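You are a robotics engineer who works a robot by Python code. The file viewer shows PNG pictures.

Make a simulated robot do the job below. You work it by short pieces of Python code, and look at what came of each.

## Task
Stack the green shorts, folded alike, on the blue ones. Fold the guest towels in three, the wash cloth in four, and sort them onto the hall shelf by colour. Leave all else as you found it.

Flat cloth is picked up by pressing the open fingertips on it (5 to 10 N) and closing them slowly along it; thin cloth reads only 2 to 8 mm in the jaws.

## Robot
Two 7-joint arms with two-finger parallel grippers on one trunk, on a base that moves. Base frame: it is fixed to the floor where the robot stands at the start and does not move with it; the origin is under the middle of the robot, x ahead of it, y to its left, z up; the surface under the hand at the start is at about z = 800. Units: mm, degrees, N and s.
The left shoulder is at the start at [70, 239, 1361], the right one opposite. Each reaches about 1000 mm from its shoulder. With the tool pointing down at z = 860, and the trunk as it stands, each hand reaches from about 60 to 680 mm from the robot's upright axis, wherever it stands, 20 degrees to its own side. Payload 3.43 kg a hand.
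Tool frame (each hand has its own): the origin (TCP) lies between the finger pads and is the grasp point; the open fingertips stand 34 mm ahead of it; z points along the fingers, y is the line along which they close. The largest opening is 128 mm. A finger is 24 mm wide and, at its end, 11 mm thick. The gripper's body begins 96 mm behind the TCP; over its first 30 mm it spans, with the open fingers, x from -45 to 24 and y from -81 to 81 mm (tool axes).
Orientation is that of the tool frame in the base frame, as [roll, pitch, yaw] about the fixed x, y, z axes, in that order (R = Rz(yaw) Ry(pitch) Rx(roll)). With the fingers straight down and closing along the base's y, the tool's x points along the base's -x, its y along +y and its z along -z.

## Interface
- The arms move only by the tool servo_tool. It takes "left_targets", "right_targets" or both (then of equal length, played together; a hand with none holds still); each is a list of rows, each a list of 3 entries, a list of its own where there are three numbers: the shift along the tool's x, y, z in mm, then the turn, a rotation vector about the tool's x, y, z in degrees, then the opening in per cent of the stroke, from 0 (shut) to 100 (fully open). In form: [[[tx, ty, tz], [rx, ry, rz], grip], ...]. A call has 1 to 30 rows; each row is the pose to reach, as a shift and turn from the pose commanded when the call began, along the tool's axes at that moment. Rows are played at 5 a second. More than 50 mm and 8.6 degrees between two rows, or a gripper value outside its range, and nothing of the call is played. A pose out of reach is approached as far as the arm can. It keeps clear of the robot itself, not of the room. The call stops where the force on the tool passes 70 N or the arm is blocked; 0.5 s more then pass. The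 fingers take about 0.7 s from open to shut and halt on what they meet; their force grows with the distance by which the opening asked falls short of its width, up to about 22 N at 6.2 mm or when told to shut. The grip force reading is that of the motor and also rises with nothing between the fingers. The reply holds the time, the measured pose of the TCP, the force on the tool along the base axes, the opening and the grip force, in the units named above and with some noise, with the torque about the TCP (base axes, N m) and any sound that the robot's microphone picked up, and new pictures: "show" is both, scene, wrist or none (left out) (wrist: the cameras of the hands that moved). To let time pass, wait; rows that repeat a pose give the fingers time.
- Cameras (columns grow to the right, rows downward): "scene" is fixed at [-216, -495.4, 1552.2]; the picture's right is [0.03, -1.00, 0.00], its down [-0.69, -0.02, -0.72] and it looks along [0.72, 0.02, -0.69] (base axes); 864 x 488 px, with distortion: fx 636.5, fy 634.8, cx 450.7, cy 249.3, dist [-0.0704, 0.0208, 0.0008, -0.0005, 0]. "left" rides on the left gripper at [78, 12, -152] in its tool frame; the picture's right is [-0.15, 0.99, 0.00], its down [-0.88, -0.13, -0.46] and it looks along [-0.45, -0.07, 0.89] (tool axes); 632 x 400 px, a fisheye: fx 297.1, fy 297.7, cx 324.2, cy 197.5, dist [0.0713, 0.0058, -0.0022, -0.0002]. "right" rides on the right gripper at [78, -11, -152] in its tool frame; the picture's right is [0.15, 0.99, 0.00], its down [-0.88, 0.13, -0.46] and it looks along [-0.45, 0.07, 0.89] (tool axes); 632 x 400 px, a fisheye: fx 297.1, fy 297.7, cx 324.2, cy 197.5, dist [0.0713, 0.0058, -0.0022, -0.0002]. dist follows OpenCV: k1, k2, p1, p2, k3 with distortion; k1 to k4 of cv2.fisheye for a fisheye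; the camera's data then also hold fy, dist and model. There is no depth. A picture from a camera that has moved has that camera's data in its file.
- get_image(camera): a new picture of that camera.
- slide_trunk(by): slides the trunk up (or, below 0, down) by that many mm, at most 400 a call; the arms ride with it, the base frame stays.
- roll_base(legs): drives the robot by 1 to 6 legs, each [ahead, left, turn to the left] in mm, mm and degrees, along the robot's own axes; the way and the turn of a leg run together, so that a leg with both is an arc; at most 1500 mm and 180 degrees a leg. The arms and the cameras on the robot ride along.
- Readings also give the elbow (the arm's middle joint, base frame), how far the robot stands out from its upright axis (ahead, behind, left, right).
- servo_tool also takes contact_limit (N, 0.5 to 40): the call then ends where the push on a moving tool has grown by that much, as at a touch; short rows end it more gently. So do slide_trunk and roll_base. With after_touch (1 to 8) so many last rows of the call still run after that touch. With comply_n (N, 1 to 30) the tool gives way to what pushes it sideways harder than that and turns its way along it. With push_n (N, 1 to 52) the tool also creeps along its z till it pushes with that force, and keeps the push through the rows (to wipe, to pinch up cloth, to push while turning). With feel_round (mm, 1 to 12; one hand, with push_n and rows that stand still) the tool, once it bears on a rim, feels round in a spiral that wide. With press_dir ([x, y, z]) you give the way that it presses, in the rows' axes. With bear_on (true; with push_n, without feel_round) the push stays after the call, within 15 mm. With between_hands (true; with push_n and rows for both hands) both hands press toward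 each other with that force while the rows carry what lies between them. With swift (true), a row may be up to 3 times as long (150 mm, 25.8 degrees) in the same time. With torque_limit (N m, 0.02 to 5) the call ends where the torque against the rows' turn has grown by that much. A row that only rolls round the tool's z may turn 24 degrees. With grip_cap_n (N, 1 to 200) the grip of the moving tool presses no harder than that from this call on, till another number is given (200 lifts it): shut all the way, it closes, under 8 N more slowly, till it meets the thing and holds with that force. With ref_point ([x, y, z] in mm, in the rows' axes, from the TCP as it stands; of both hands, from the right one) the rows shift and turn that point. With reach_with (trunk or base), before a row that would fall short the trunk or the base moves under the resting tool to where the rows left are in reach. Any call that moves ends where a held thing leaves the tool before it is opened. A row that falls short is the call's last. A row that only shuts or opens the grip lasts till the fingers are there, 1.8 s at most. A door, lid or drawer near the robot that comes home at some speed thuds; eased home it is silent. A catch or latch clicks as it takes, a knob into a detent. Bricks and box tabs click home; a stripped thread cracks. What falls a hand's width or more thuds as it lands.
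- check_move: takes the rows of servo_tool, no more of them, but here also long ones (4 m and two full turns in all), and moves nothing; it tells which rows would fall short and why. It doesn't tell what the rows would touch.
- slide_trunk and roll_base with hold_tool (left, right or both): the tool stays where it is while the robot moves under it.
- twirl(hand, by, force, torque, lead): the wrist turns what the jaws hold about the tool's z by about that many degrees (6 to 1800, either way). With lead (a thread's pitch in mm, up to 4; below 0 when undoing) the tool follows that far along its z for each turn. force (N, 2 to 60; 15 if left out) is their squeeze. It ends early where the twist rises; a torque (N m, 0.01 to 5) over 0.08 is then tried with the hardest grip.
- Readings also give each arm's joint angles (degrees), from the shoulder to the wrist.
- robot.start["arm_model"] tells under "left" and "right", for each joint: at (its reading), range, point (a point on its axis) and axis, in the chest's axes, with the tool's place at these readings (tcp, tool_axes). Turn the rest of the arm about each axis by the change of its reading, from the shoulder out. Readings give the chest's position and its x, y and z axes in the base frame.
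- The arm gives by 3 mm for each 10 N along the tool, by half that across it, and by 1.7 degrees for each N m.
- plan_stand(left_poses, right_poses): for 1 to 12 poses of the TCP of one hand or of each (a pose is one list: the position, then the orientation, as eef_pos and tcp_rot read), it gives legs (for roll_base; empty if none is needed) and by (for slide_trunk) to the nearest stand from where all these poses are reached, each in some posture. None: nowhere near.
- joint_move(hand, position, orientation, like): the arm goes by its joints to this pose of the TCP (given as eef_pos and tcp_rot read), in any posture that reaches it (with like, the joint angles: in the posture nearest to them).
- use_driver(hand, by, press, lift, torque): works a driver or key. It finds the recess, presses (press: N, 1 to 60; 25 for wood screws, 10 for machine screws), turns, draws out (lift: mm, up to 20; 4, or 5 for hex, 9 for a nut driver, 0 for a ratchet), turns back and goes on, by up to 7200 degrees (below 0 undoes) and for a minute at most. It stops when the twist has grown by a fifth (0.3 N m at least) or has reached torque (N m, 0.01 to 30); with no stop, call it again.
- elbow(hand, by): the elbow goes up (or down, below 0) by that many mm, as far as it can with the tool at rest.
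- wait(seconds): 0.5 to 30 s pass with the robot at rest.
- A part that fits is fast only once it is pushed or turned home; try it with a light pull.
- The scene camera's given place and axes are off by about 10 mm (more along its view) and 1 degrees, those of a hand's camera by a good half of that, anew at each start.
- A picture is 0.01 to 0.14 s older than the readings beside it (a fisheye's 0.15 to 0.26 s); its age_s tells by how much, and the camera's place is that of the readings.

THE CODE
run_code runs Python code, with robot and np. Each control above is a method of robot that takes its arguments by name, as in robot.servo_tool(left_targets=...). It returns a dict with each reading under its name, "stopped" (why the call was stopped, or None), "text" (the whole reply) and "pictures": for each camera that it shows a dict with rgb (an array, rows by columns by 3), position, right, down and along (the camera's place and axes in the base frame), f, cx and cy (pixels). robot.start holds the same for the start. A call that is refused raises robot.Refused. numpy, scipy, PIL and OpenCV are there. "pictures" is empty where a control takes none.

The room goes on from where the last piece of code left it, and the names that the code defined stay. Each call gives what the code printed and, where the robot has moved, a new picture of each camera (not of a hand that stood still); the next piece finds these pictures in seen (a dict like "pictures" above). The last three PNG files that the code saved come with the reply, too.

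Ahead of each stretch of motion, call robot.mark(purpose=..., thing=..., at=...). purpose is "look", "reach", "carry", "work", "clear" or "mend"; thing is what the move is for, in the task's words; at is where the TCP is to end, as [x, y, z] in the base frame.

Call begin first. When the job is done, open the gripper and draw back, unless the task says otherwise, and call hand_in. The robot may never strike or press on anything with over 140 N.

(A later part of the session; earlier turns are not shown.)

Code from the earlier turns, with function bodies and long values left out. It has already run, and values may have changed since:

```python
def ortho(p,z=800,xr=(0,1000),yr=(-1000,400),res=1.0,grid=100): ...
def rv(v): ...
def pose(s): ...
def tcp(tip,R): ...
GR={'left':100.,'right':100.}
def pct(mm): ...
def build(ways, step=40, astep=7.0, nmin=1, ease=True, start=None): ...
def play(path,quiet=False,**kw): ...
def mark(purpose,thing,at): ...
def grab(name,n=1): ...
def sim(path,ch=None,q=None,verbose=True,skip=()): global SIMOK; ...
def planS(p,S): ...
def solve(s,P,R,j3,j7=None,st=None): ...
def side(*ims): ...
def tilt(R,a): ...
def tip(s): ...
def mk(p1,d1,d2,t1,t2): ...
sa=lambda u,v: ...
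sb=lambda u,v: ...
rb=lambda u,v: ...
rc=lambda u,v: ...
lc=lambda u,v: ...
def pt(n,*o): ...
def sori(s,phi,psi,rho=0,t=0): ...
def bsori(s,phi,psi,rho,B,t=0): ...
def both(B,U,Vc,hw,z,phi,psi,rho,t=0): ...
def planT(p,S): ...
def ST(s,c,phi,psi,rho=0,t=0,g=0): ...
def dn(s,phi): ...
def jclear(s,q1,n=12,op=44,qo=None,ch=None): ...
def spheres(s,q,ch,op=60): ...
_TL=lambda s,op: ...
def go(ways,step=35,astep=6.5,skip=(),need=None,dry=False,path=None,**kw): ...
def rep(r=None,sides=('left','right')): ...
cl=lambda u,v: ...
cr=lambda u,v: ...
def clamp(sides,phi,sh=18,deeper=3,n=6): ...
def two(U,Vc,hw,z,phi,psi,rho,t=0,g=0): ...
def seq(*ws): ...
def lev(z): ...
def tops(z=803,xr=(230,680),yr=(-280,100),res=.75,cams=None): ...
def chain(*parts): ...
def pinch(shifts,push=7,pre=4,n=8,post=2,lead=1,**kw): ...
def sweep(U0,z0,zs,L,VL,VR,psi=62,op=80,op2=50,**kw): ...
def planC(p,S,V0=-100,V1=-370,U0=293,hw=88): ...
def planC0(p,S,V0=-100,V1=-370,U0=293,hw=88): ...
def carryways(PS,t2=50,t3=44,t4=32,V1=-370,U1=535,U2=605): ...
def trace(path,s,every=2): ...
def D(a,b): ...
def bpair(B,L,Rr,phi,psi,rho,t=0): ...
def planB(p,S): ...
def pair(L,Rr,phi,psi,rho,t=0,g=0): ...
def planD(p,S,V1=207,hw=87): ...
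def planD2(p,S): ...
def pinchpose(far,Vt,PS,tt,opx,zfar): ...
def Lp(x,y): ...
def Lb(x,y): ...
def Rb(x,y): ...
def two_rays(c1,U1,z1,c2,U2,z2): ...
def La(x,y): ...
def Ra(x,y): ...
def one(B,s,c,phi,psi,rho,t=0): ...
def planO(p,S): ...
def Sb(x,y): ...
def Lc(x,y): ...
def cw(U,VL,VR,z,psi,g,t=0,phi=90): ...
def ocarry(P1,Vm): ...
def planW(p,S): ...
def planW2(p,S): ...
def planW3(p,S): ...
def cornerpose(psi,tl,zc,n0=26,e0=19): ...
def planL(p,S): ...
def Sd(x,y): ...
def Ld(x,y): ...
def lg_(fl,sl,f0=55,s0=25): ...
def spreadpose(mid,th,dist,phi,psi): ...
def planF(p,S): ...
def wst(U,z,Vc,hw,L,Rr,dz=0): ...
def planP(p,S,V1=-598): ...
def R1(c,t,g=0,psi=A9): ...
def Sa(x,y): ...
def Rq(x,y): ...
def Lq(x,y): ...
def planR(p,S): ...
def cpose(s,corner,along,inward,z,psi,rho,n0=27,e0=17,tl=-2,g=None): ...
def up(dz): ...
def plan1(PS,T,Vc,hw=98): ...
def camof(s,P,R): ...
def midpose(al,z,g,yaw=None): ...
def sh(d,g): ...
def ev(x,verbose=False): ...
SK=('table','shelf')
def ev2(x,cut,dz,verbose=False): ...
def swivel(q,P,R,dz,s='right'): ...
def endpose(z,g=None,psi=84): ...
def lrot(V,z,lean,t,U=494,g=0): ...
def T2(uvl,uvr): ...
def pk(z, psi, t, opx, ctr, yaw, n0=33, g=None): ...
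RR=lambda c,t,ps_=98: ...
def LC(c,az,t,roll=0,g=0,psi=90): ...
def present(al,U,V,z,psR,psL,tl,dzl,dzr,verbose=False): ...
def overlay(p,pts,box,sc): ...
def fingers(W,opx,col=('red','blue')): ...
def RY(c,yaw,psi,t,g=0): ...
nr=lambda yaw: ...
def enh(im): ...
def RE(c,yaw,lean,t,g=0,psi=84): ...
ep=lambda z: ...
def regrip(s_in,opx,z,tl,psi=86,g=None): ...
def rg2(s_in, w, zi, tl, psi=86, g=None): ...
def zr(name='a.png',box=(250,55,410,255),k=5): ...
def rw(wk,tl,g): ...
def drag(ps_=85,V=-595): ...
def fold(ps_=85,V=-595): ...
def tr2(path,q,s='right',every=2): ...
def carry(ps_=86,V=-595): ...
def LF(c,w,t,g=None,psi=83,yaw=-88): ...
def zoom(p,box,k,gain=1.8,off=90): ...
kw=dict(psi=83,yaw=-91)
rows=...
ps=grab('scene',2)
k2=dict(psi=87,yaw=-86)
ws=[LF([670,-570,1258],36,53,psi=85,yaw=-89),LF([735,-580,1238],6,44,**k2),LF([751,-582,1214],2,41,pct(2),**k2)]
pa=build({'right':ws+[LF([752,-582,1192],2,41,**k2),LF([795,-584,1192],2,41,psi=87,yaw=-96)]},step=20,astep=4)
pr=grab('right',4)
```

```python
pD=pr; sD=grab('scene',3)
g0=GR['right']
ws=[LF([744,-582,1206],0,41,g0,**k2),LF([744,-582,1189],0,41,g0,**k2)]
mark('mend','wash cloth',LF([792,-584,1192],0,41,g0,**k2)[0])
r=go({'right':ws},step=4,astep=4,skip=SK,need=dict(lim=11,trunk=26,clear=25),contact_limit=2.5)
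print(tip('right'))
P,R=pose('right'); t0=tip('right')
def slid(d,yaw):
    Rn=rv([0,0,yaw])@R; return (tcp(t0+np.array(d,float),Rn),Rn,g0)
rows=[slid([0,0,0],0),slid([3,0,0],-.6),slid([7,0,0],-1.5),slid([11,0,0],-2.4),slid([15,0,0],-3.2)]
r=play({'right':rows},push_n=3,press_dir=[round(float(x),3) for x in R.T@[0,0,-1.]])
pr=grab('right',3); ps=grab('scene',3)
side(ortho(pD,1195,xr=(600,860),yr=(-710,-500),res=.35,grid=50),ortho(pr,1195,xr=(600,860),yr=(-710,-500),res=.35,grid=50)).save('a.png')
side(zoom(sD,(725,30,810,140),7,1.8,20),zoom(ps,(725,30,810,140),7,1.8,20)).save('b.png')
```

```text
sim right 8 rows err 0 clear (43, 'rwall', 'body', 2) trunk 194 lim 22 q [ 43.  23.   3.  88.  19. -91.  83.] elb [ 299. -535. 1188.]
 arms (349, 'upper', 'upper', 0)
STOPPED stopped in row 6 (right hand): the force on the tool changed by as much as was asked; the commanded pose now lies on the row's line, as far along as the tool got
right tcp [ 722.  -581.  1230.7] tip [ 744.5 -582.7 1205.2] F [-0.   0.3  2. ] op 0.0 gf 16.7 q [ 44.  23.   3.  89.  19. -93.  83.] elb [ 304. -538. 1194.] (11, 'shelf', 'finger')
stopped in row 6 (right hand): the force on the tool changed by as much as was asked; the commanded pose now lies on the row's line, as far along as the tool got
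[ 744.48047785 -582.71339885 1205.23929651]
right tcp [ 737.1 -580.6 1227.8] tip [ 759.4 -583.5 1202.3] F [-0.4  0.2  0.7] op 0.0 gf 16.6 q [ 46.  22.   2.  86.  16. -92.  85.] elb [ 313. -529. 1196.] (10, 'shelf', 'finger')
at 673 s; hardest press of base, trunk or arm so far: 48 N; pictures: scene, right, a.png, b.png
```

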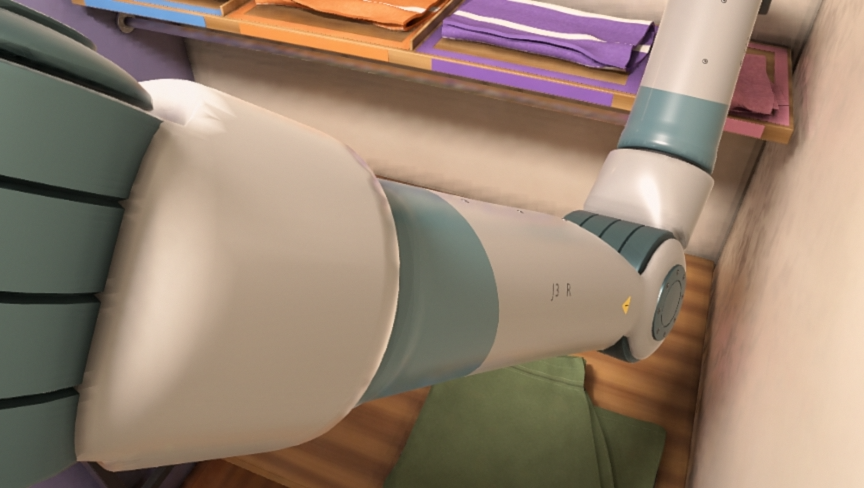

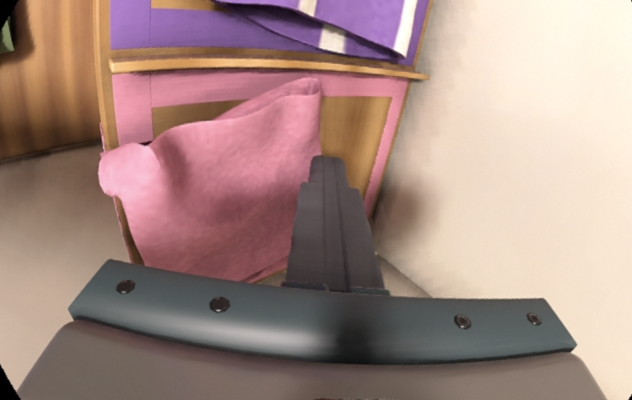

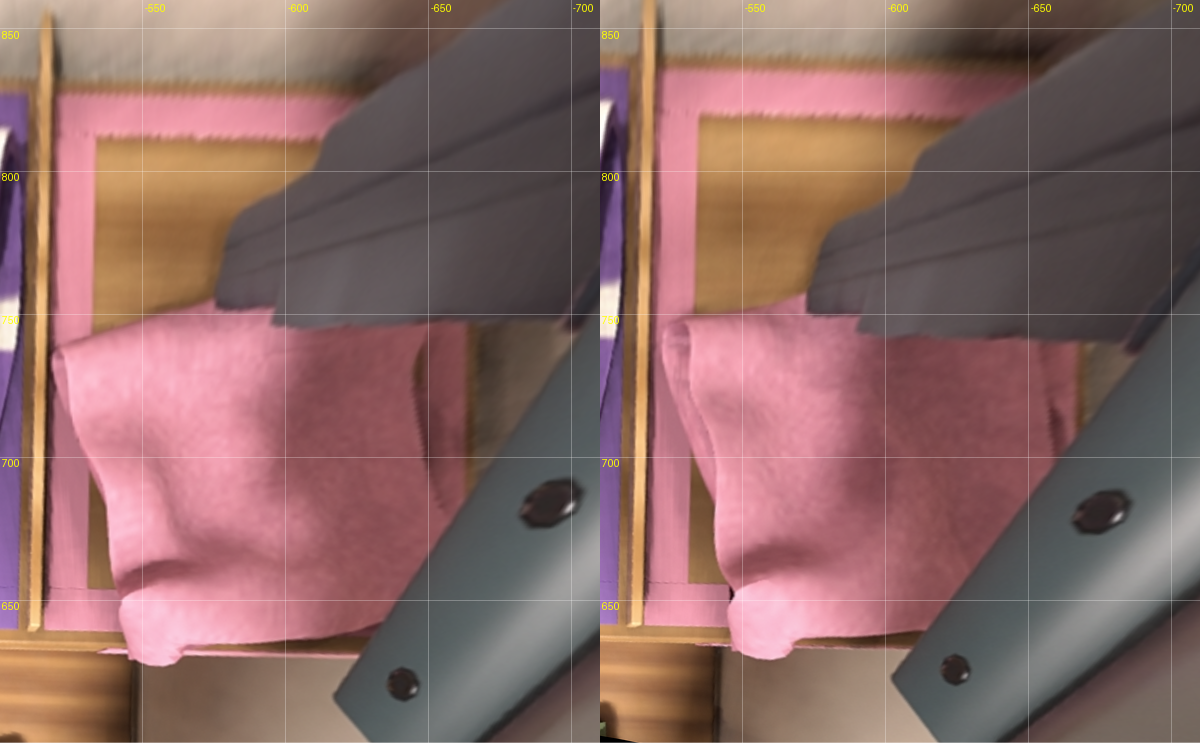

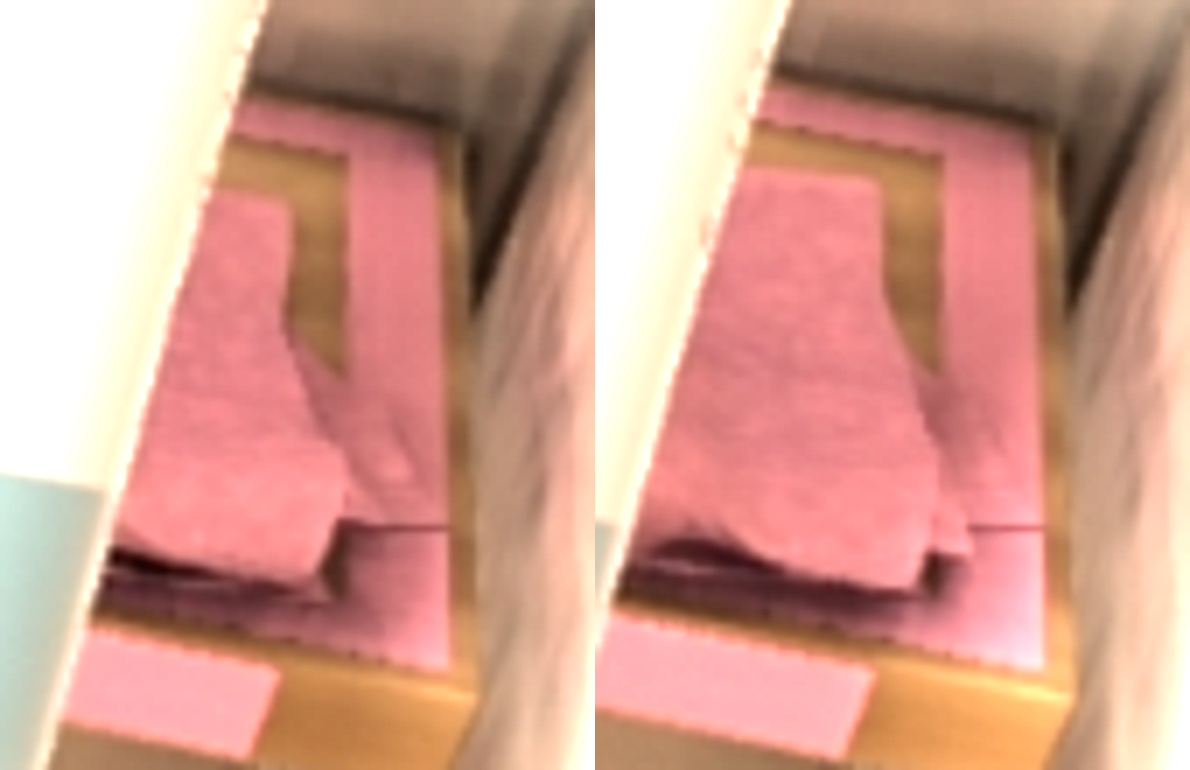

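```python
rows=[LF([756,-583,1208],0,41,g0,**k2),LF([748,-582,1210],0,41,g0,**k2),LF([742,-582,1206],0,41,g0,**k2),LF([741,-582,1200],0,41,g0,**k2),LF([741,-582,1197],0,41,g0,**k2)]
r=go(None,path={'right':rows},skip=SK,need=dict(lim=11,trunk=26,clear=25))
P,R=pose('right')
r=play({'right':[(P,R,g0)]*5},push_n=5,press_dir=[round(float(x),3) for x in R.T@[0,0,-1.]])
pr=grab('right',3); ps=grab('scene',3); pD=pr; sD=ps
ortho(pr,1195,xr=(600,860),yr=(-710,-500),res=.35,grid=50).save('a.png')
```

```text
sim right 5 rows err 0 clear (43, 'rwall', 'body', 0) trunk 195 lim 22 q [ 44.  23.   3.  89.  20. -92.  83.] elb [ 300. -536. 1190.]
 arms (349, 'upper', 'upper', 0)
right tcp [ 717.9 -579.  1225.6] tip [ 740.5 -581.  1200.3] F [ 0.9 -0.7  4.4] op 0.0 gf 15.8 q [ 43.  22.   3.  90.  19. -93.  83.] elb [ 299. -539. 1189.] (8, 'shelf', 'finger')
right tcp [ 718.1 -579.  1225.5] tip [ 740.8 -581.  1200.2] F [ 1.2 -0.4  5.4] op 0.0 gf 15.9 q [ 43.  22.   3.  90.  19. -93.  83.] elb [ 297. -536. 1188.] (8, 'shelf', 'finger')
at 675 s; hardest press of base, trunk or arm so far: 48 N; pictures: scene, right, a.png
```

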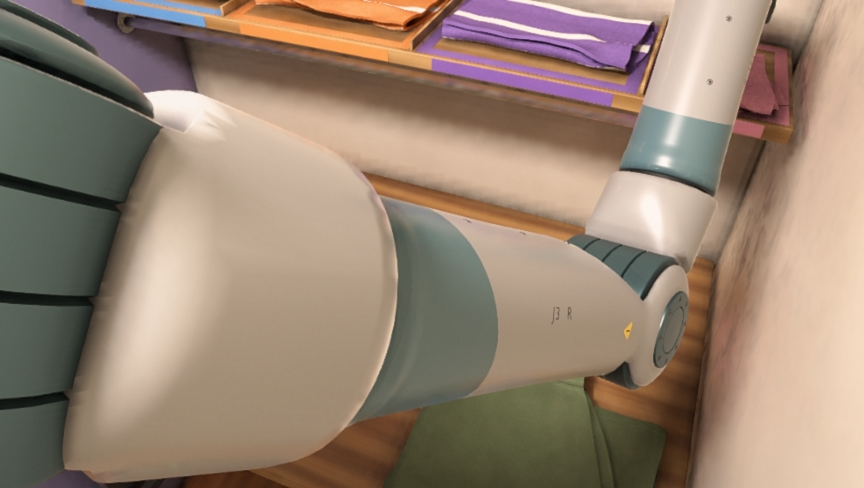

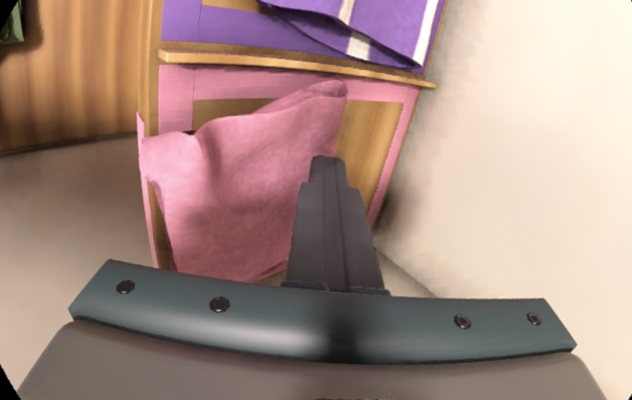

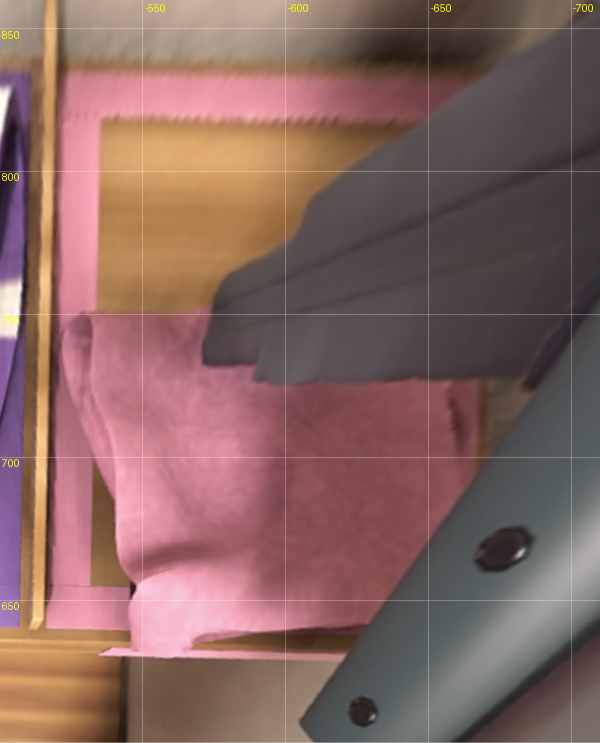

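```python
P,R=pose('right'); t0=tip('right')
rows=[slid([2,0,-1],-.4),slid([6,0,-1],-1.2),slid([11,0,-1],-2.2),slid([16,0,-1],-3.2)]
r=play({'right':rows},push_n=4,press_dir=[round(float(x),3) for x in R.T@[0,0,-1.]])
pr=grab('right',3); ps=grab('scene',3)
side(ortho(pD,1195,xr=(600,860),yr=(-710,-500),res=.35,grid=50),ortho(pr,1195,xr=(600,860),yr=(-710,-500),res=.35,grid=50)).save('a.png')
side(zoom(sD,(725,30,810,140),7,1.8,20),zoom(ps,(725,30,810,140),7,1.8,20)).save('b.png')
```

```text
right tcp [ 733.3 -579.4 1226.1] tip [ 755.7 -582.7 1200.7] F [-0.9 -0.1  2.4] op 0.0 gf 16.3 q [ 45.  21.   2.  87.  15. -92.  85.] elb [ 308. -526. 1196.] (9, 'shelf', 'finger')
at 677 s; hardest press of base, trunk or arm so far: 48 N; pictures: scene, right, a.png, b.png
```

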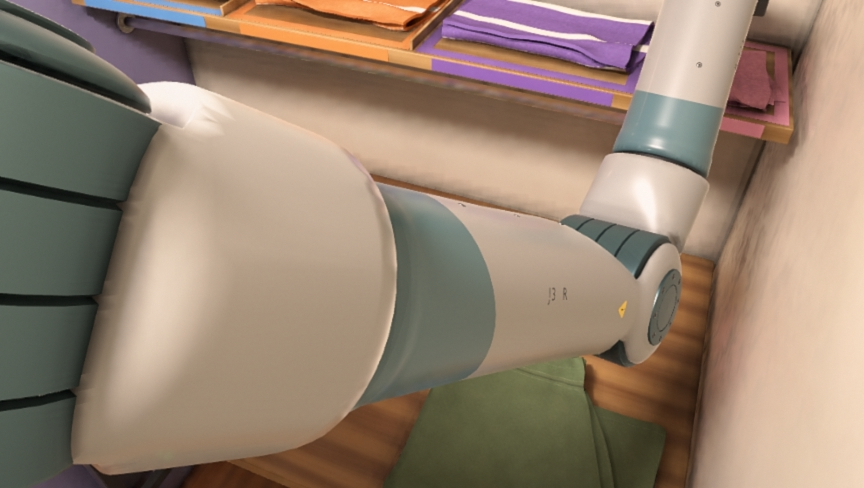

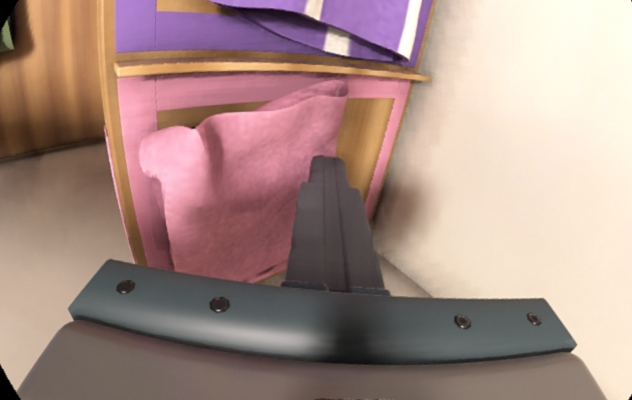

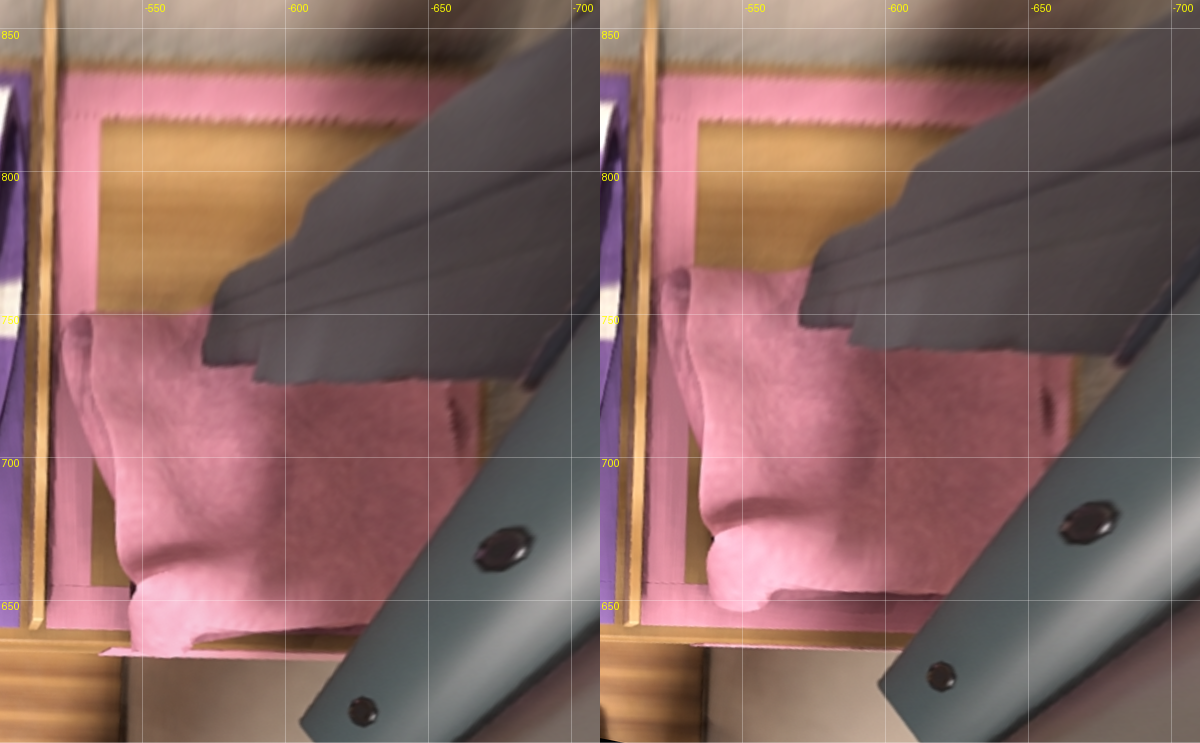

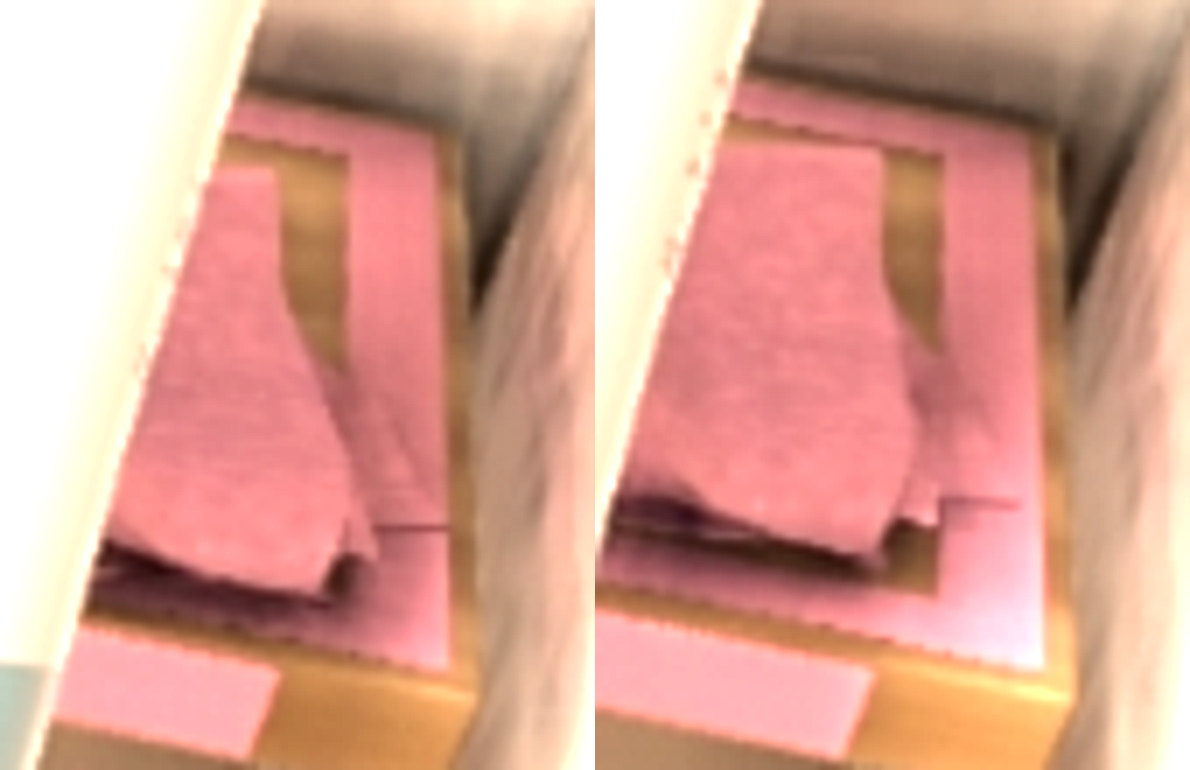

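```python
P,R=pose('right'); t0=tip('right')
rows=[slid([2,0,-1.2],-.2),slid([7,-1,-1.2],-.6),slid([13,-2.5,-1.2],-1),slid([19,-4,-1.2],-1.4),slid([25,-5.5,-1.2],-1.8),slid([29,-6,-1.2],-2)]
r=play({'right':rows},push_n=4,press_dir=[round(float(x),3) for x in R.T@[0,0,-1.]])
t1=tip('right')
ws=[LF(t1+[0,0,14],0,42,g0,psi=87,yaw=-91),LF([768,-586,1248],0,48,g0,psi=86,yaw=-91)]
mark('clear','wash cloth',ws[-1][0])
r=go({'right':ws},step=12,astep=4,skip=SK,need=dict(lim=11,trunk=26,clear=25))
pr=grab('right',4); ps=grab('scene',3)
ortho(pr,1200,xr=(600,860),yr=(-710,-500),res=.3,grid=50).save('a.png')
zoom(pr,(110,40,340,280),4,1.2,40).save('b.png')
```

```text
right tcp [ 763.3 -583.3 1226.5] tip [ 785.5 -587.3 1201.1] F [-1.   1.1  4. ] op 0.0 gf 16.2 q [ 49.  20.   1.  80.  13. -88.  86.] elb [ 329. -521. 1213.] (9, 'shelf', 'finger')
 sim right 6 rows err 0 clear (38, 'rwall', 'body', 1) trunk 195 lim 26 q [ 47.  21.   5.  88.  17. -89.  86.] elb [ 318. -525. 1205.]
 arms (349, 'upper', 'upper', 0)
right tcp [ 744.  -584.6 1266.9] tip [ 769.3 -587.1 1244.3] F [ 0.1 -0.4 -0.1] op 0.0 gf 16.0 q [ 46.  21.   5.  89.  17. -89.  86.] elb [ 313. -524. 1202.] (45, 'rwall', 'body')
at 680 s; hardest press of base, trunk or arm so far: 48 N; pictures: scene, right, a.png, b.png
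```

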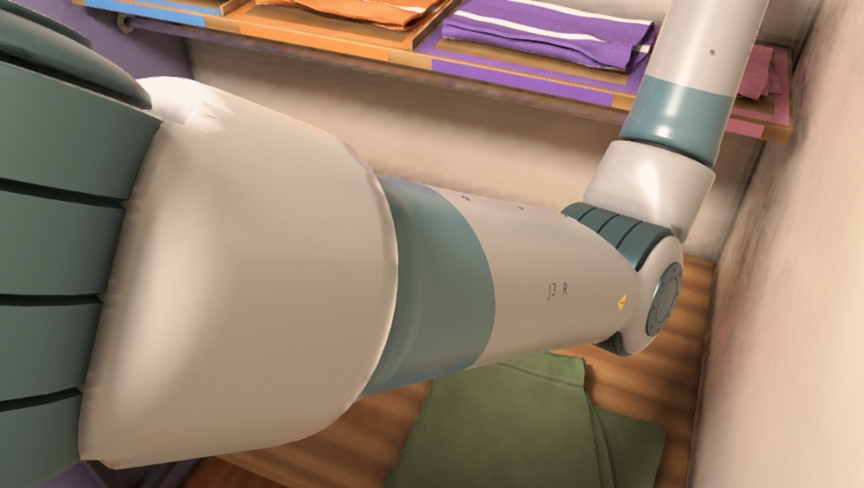

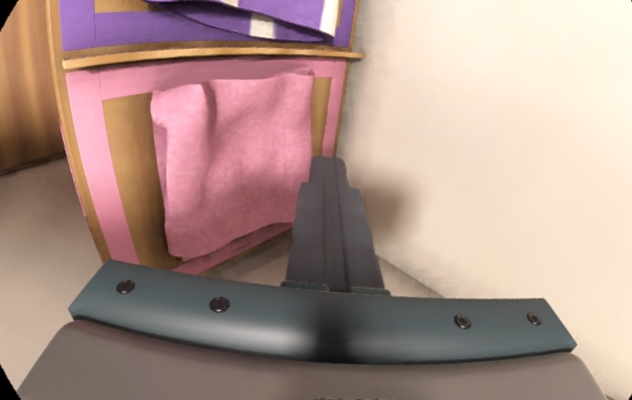

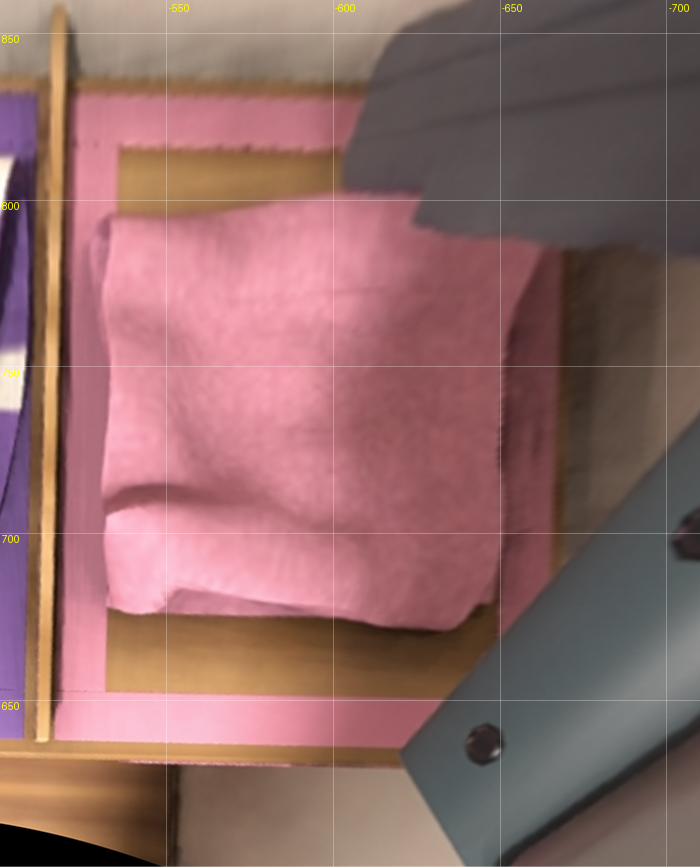

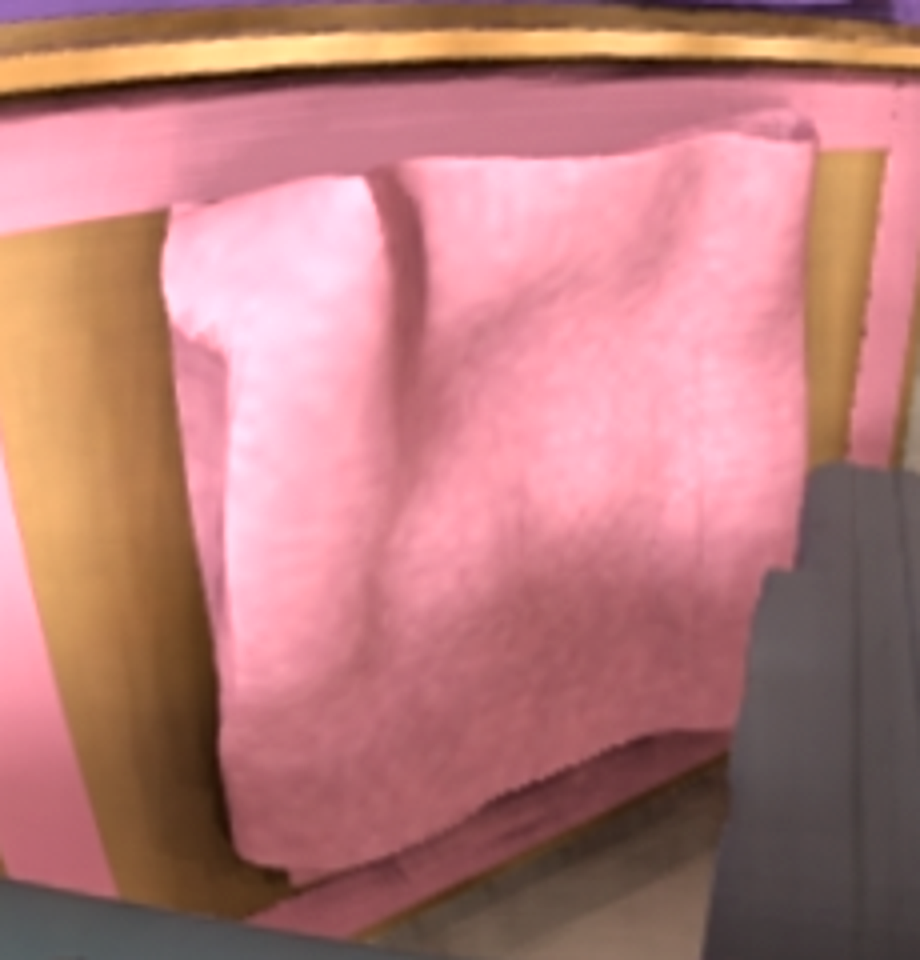

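```python
pE=pr
w=LF([700,-562,1246],0,50,g0,psi=88,yaw=-90)
mark('clear','wash cloth',w[0])
r=go({'right':[w]},step=20,astep=4,skip=SK,need=dict(lim=11,trunk=26,clear=25))
pr=grab('right',4); ps=grab('scene',3)
side(zoom(pE,(130,55,330,275),4,1.3,60),zoom(pr,(190,70,390,290),4,1.3,60)).save('a.png')
side(*[ortho(p,1220,xr=(640,760),yr=(-640,-510),res=.25,grid=25) for p in(pE,pr)]).save('b.png')
```

```text
sim right 5 rows err 0 clear (44, 'rwall', 'body', 0) trunk 184 lim 20 q [ 38.  21.   9. 105.  20. -95.  87.] elb [ 276. -526. 1161.]
 arms (349, 'upper', 'upper', 0)
right tcp [ 674.1 -559.7 1270.9] tip [ 699.9 -560.8 1248.9] F [-0.1 -0.3  0.2] op 0.0 gf 16.3 q [ 39.  21.   8. 106.  20. -96.  88.] elb [ 280. -530. 1165.] (54, 'shelf', 'finger')
at 681 s; hardest press of base, trunk or arm so far: 48 N; pictures: scene, right, a.png, b.png
```

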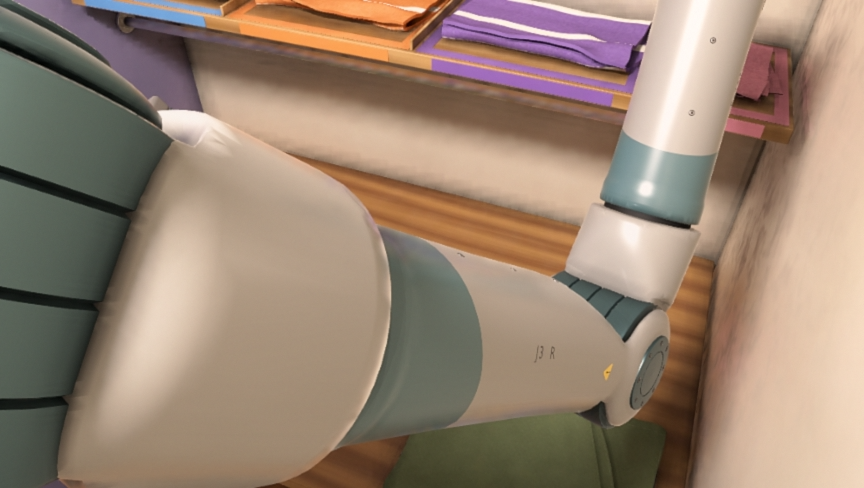

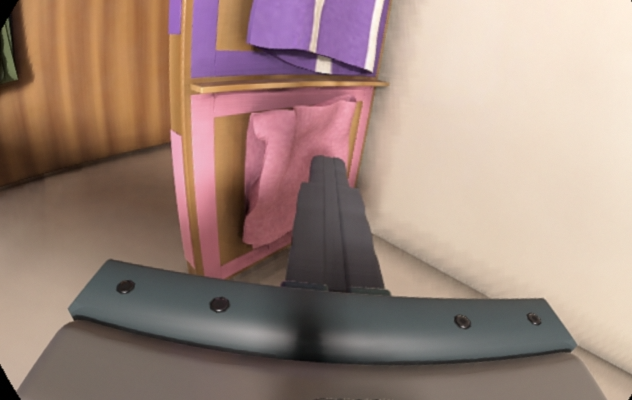

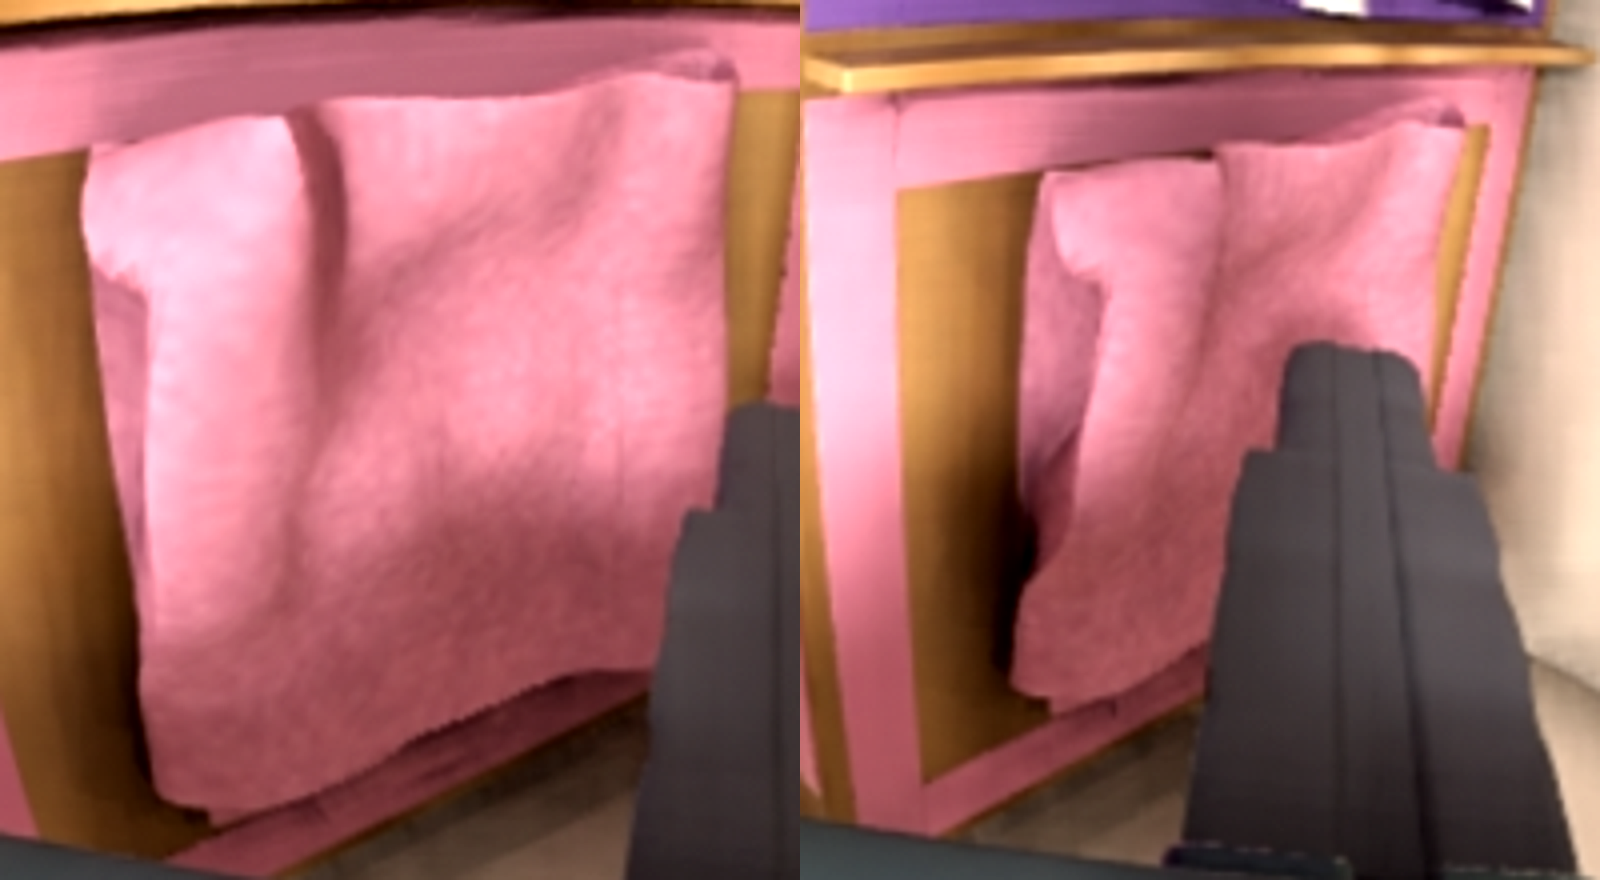

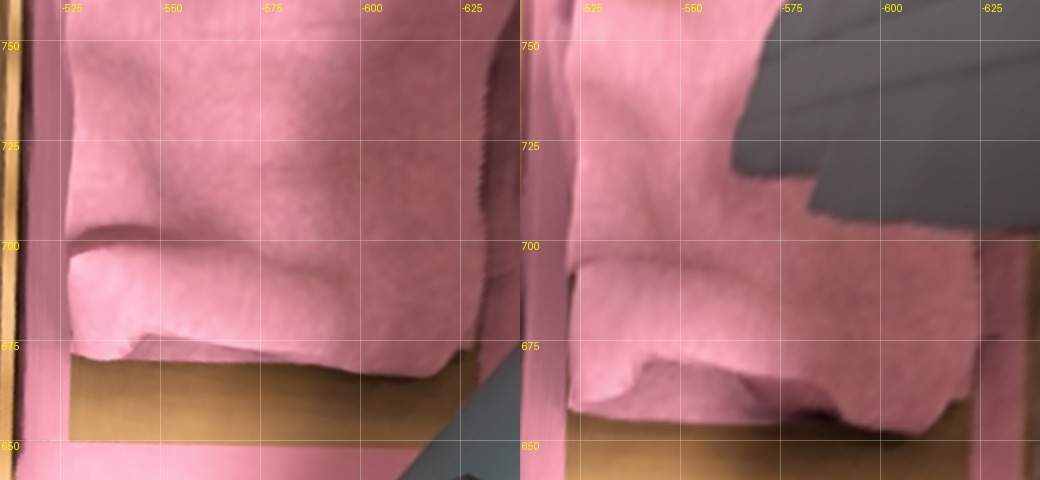

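```python
ws=[RE([630,-535,1255],-90,0,57,pct(40),psi=87),RE([592,-450,1205],-90,0,57,pct(60),psi=87),RE([572,-340,1135],-84,0,52,pct(70),psi=87),RE([555,-285,1090],-78,0,48,pct(70),psi=87)]
mark('clear','wash cloth',ws[-1][0])
r=go({'right':ws},step=32,astep=5,skip=(),need=dict(lim=11,trunk=26,clear=25))
pr=grab('right',4); ps=grab('scene',4); pl=grab('left',2)
zoom(ps,(420,0,810,150),4,1.1,30).save('a.png')
zoom(ps,(40,0,470,110),4,1.1,30).save('b.png')
zoom(ps,(360,290,720,488),3,1.3,20).save('c.png')
```

```text
sim right 14 rows err 0 clear (33, 'shelf', 'finger', 8) trunk 82 lim 12 q [ 12.   2. -20. 127. -12. -93.  95.] elb [ 124. -376. 1042.]
 arms (321, 'body', 'cam', 13)
right tcp [ 529.3 -286.6 1110. ] tip [ 554.8 -288.4 1087.6] F [0.1 0.7 0. ] op 69.9 gf 0.0 q [ 12.   2. -20. 128. -13. -92.  95.] elb [ 119. -379. 1042.] (65, 'shelf', 'finger')
at 685 s; hardest press of base, trunk or arm so far: 48 N; pictures: scene, right, a.png, b.png, c.png
```

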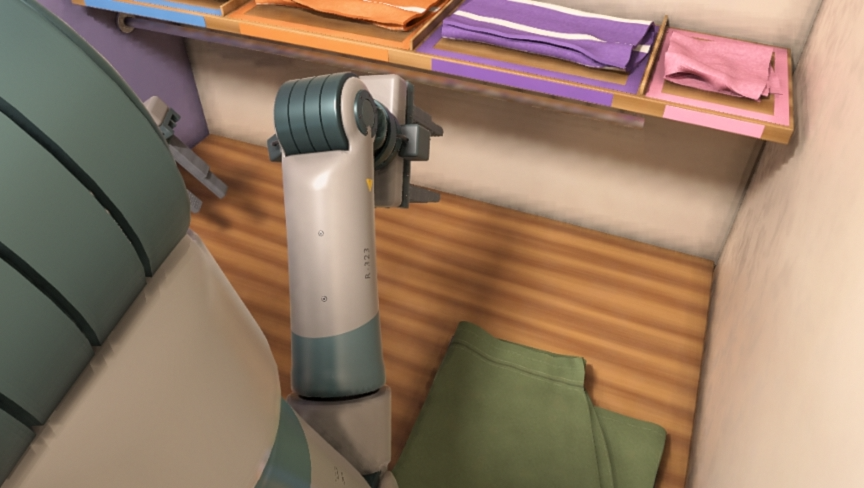

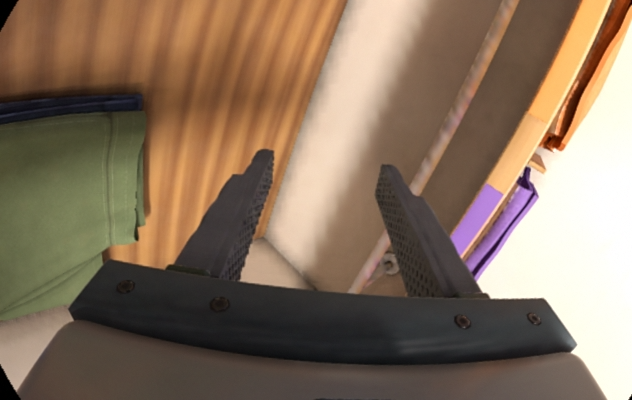

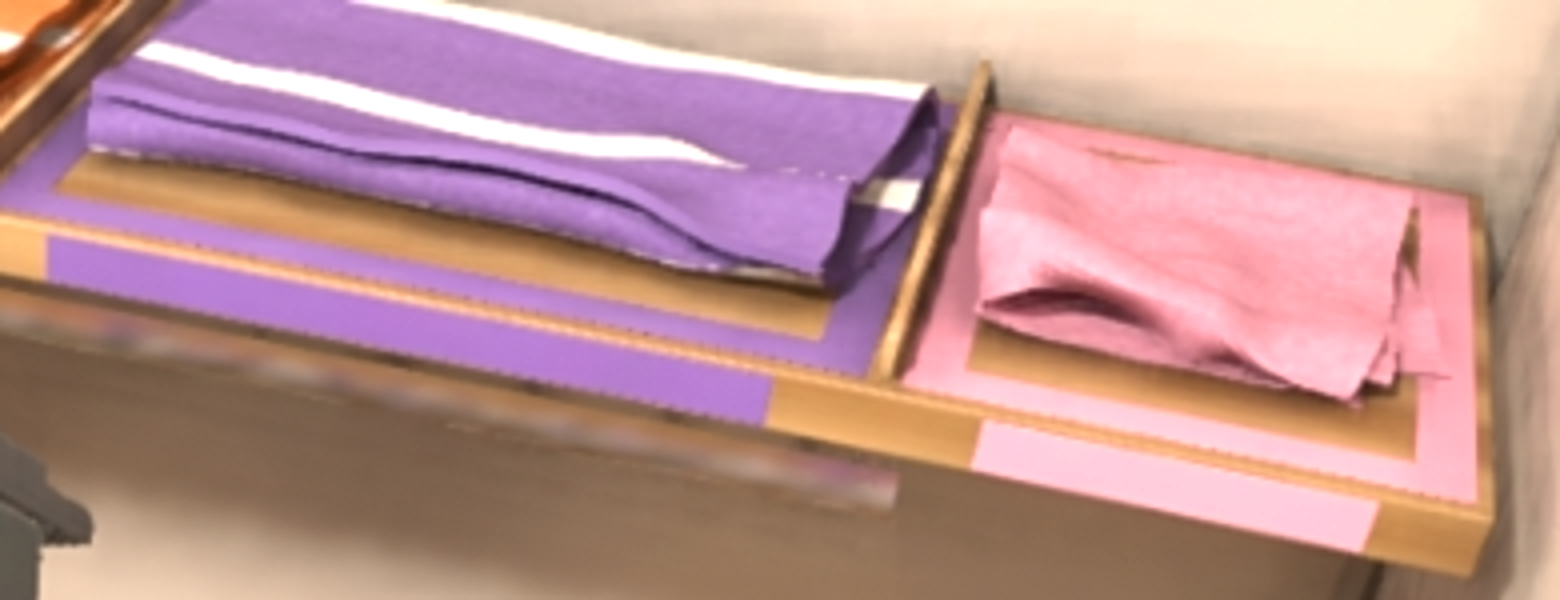

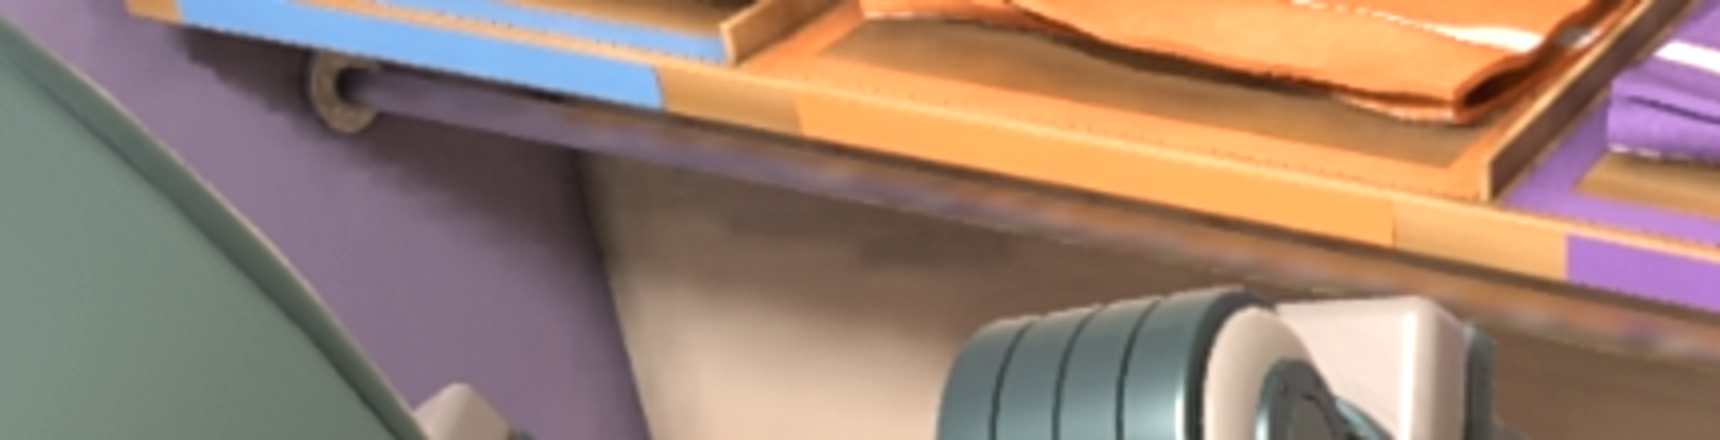

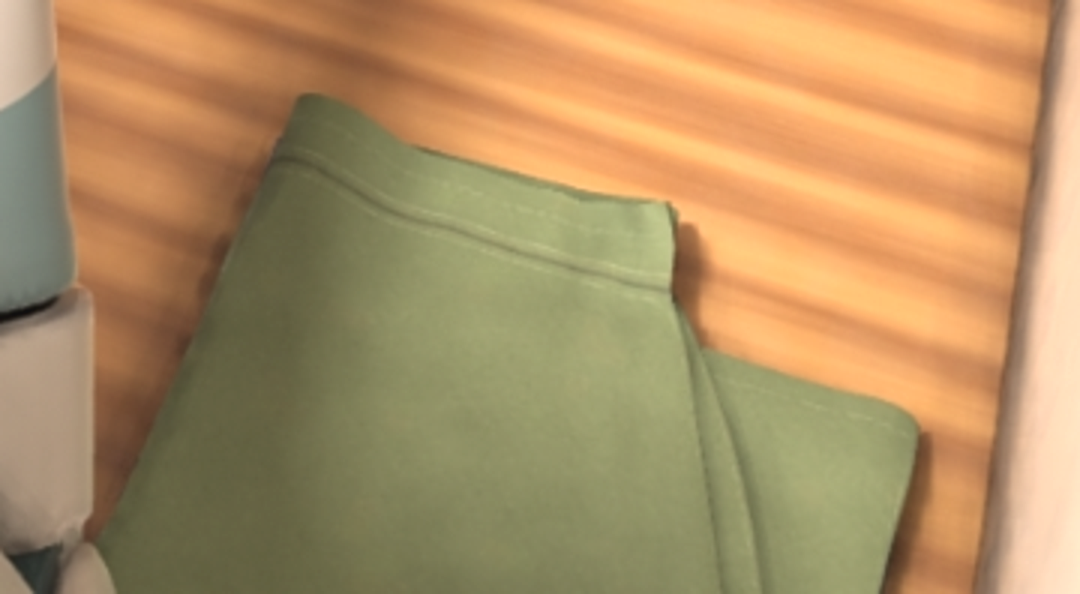

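Request:
hand_in()

```text
Handed in.
```

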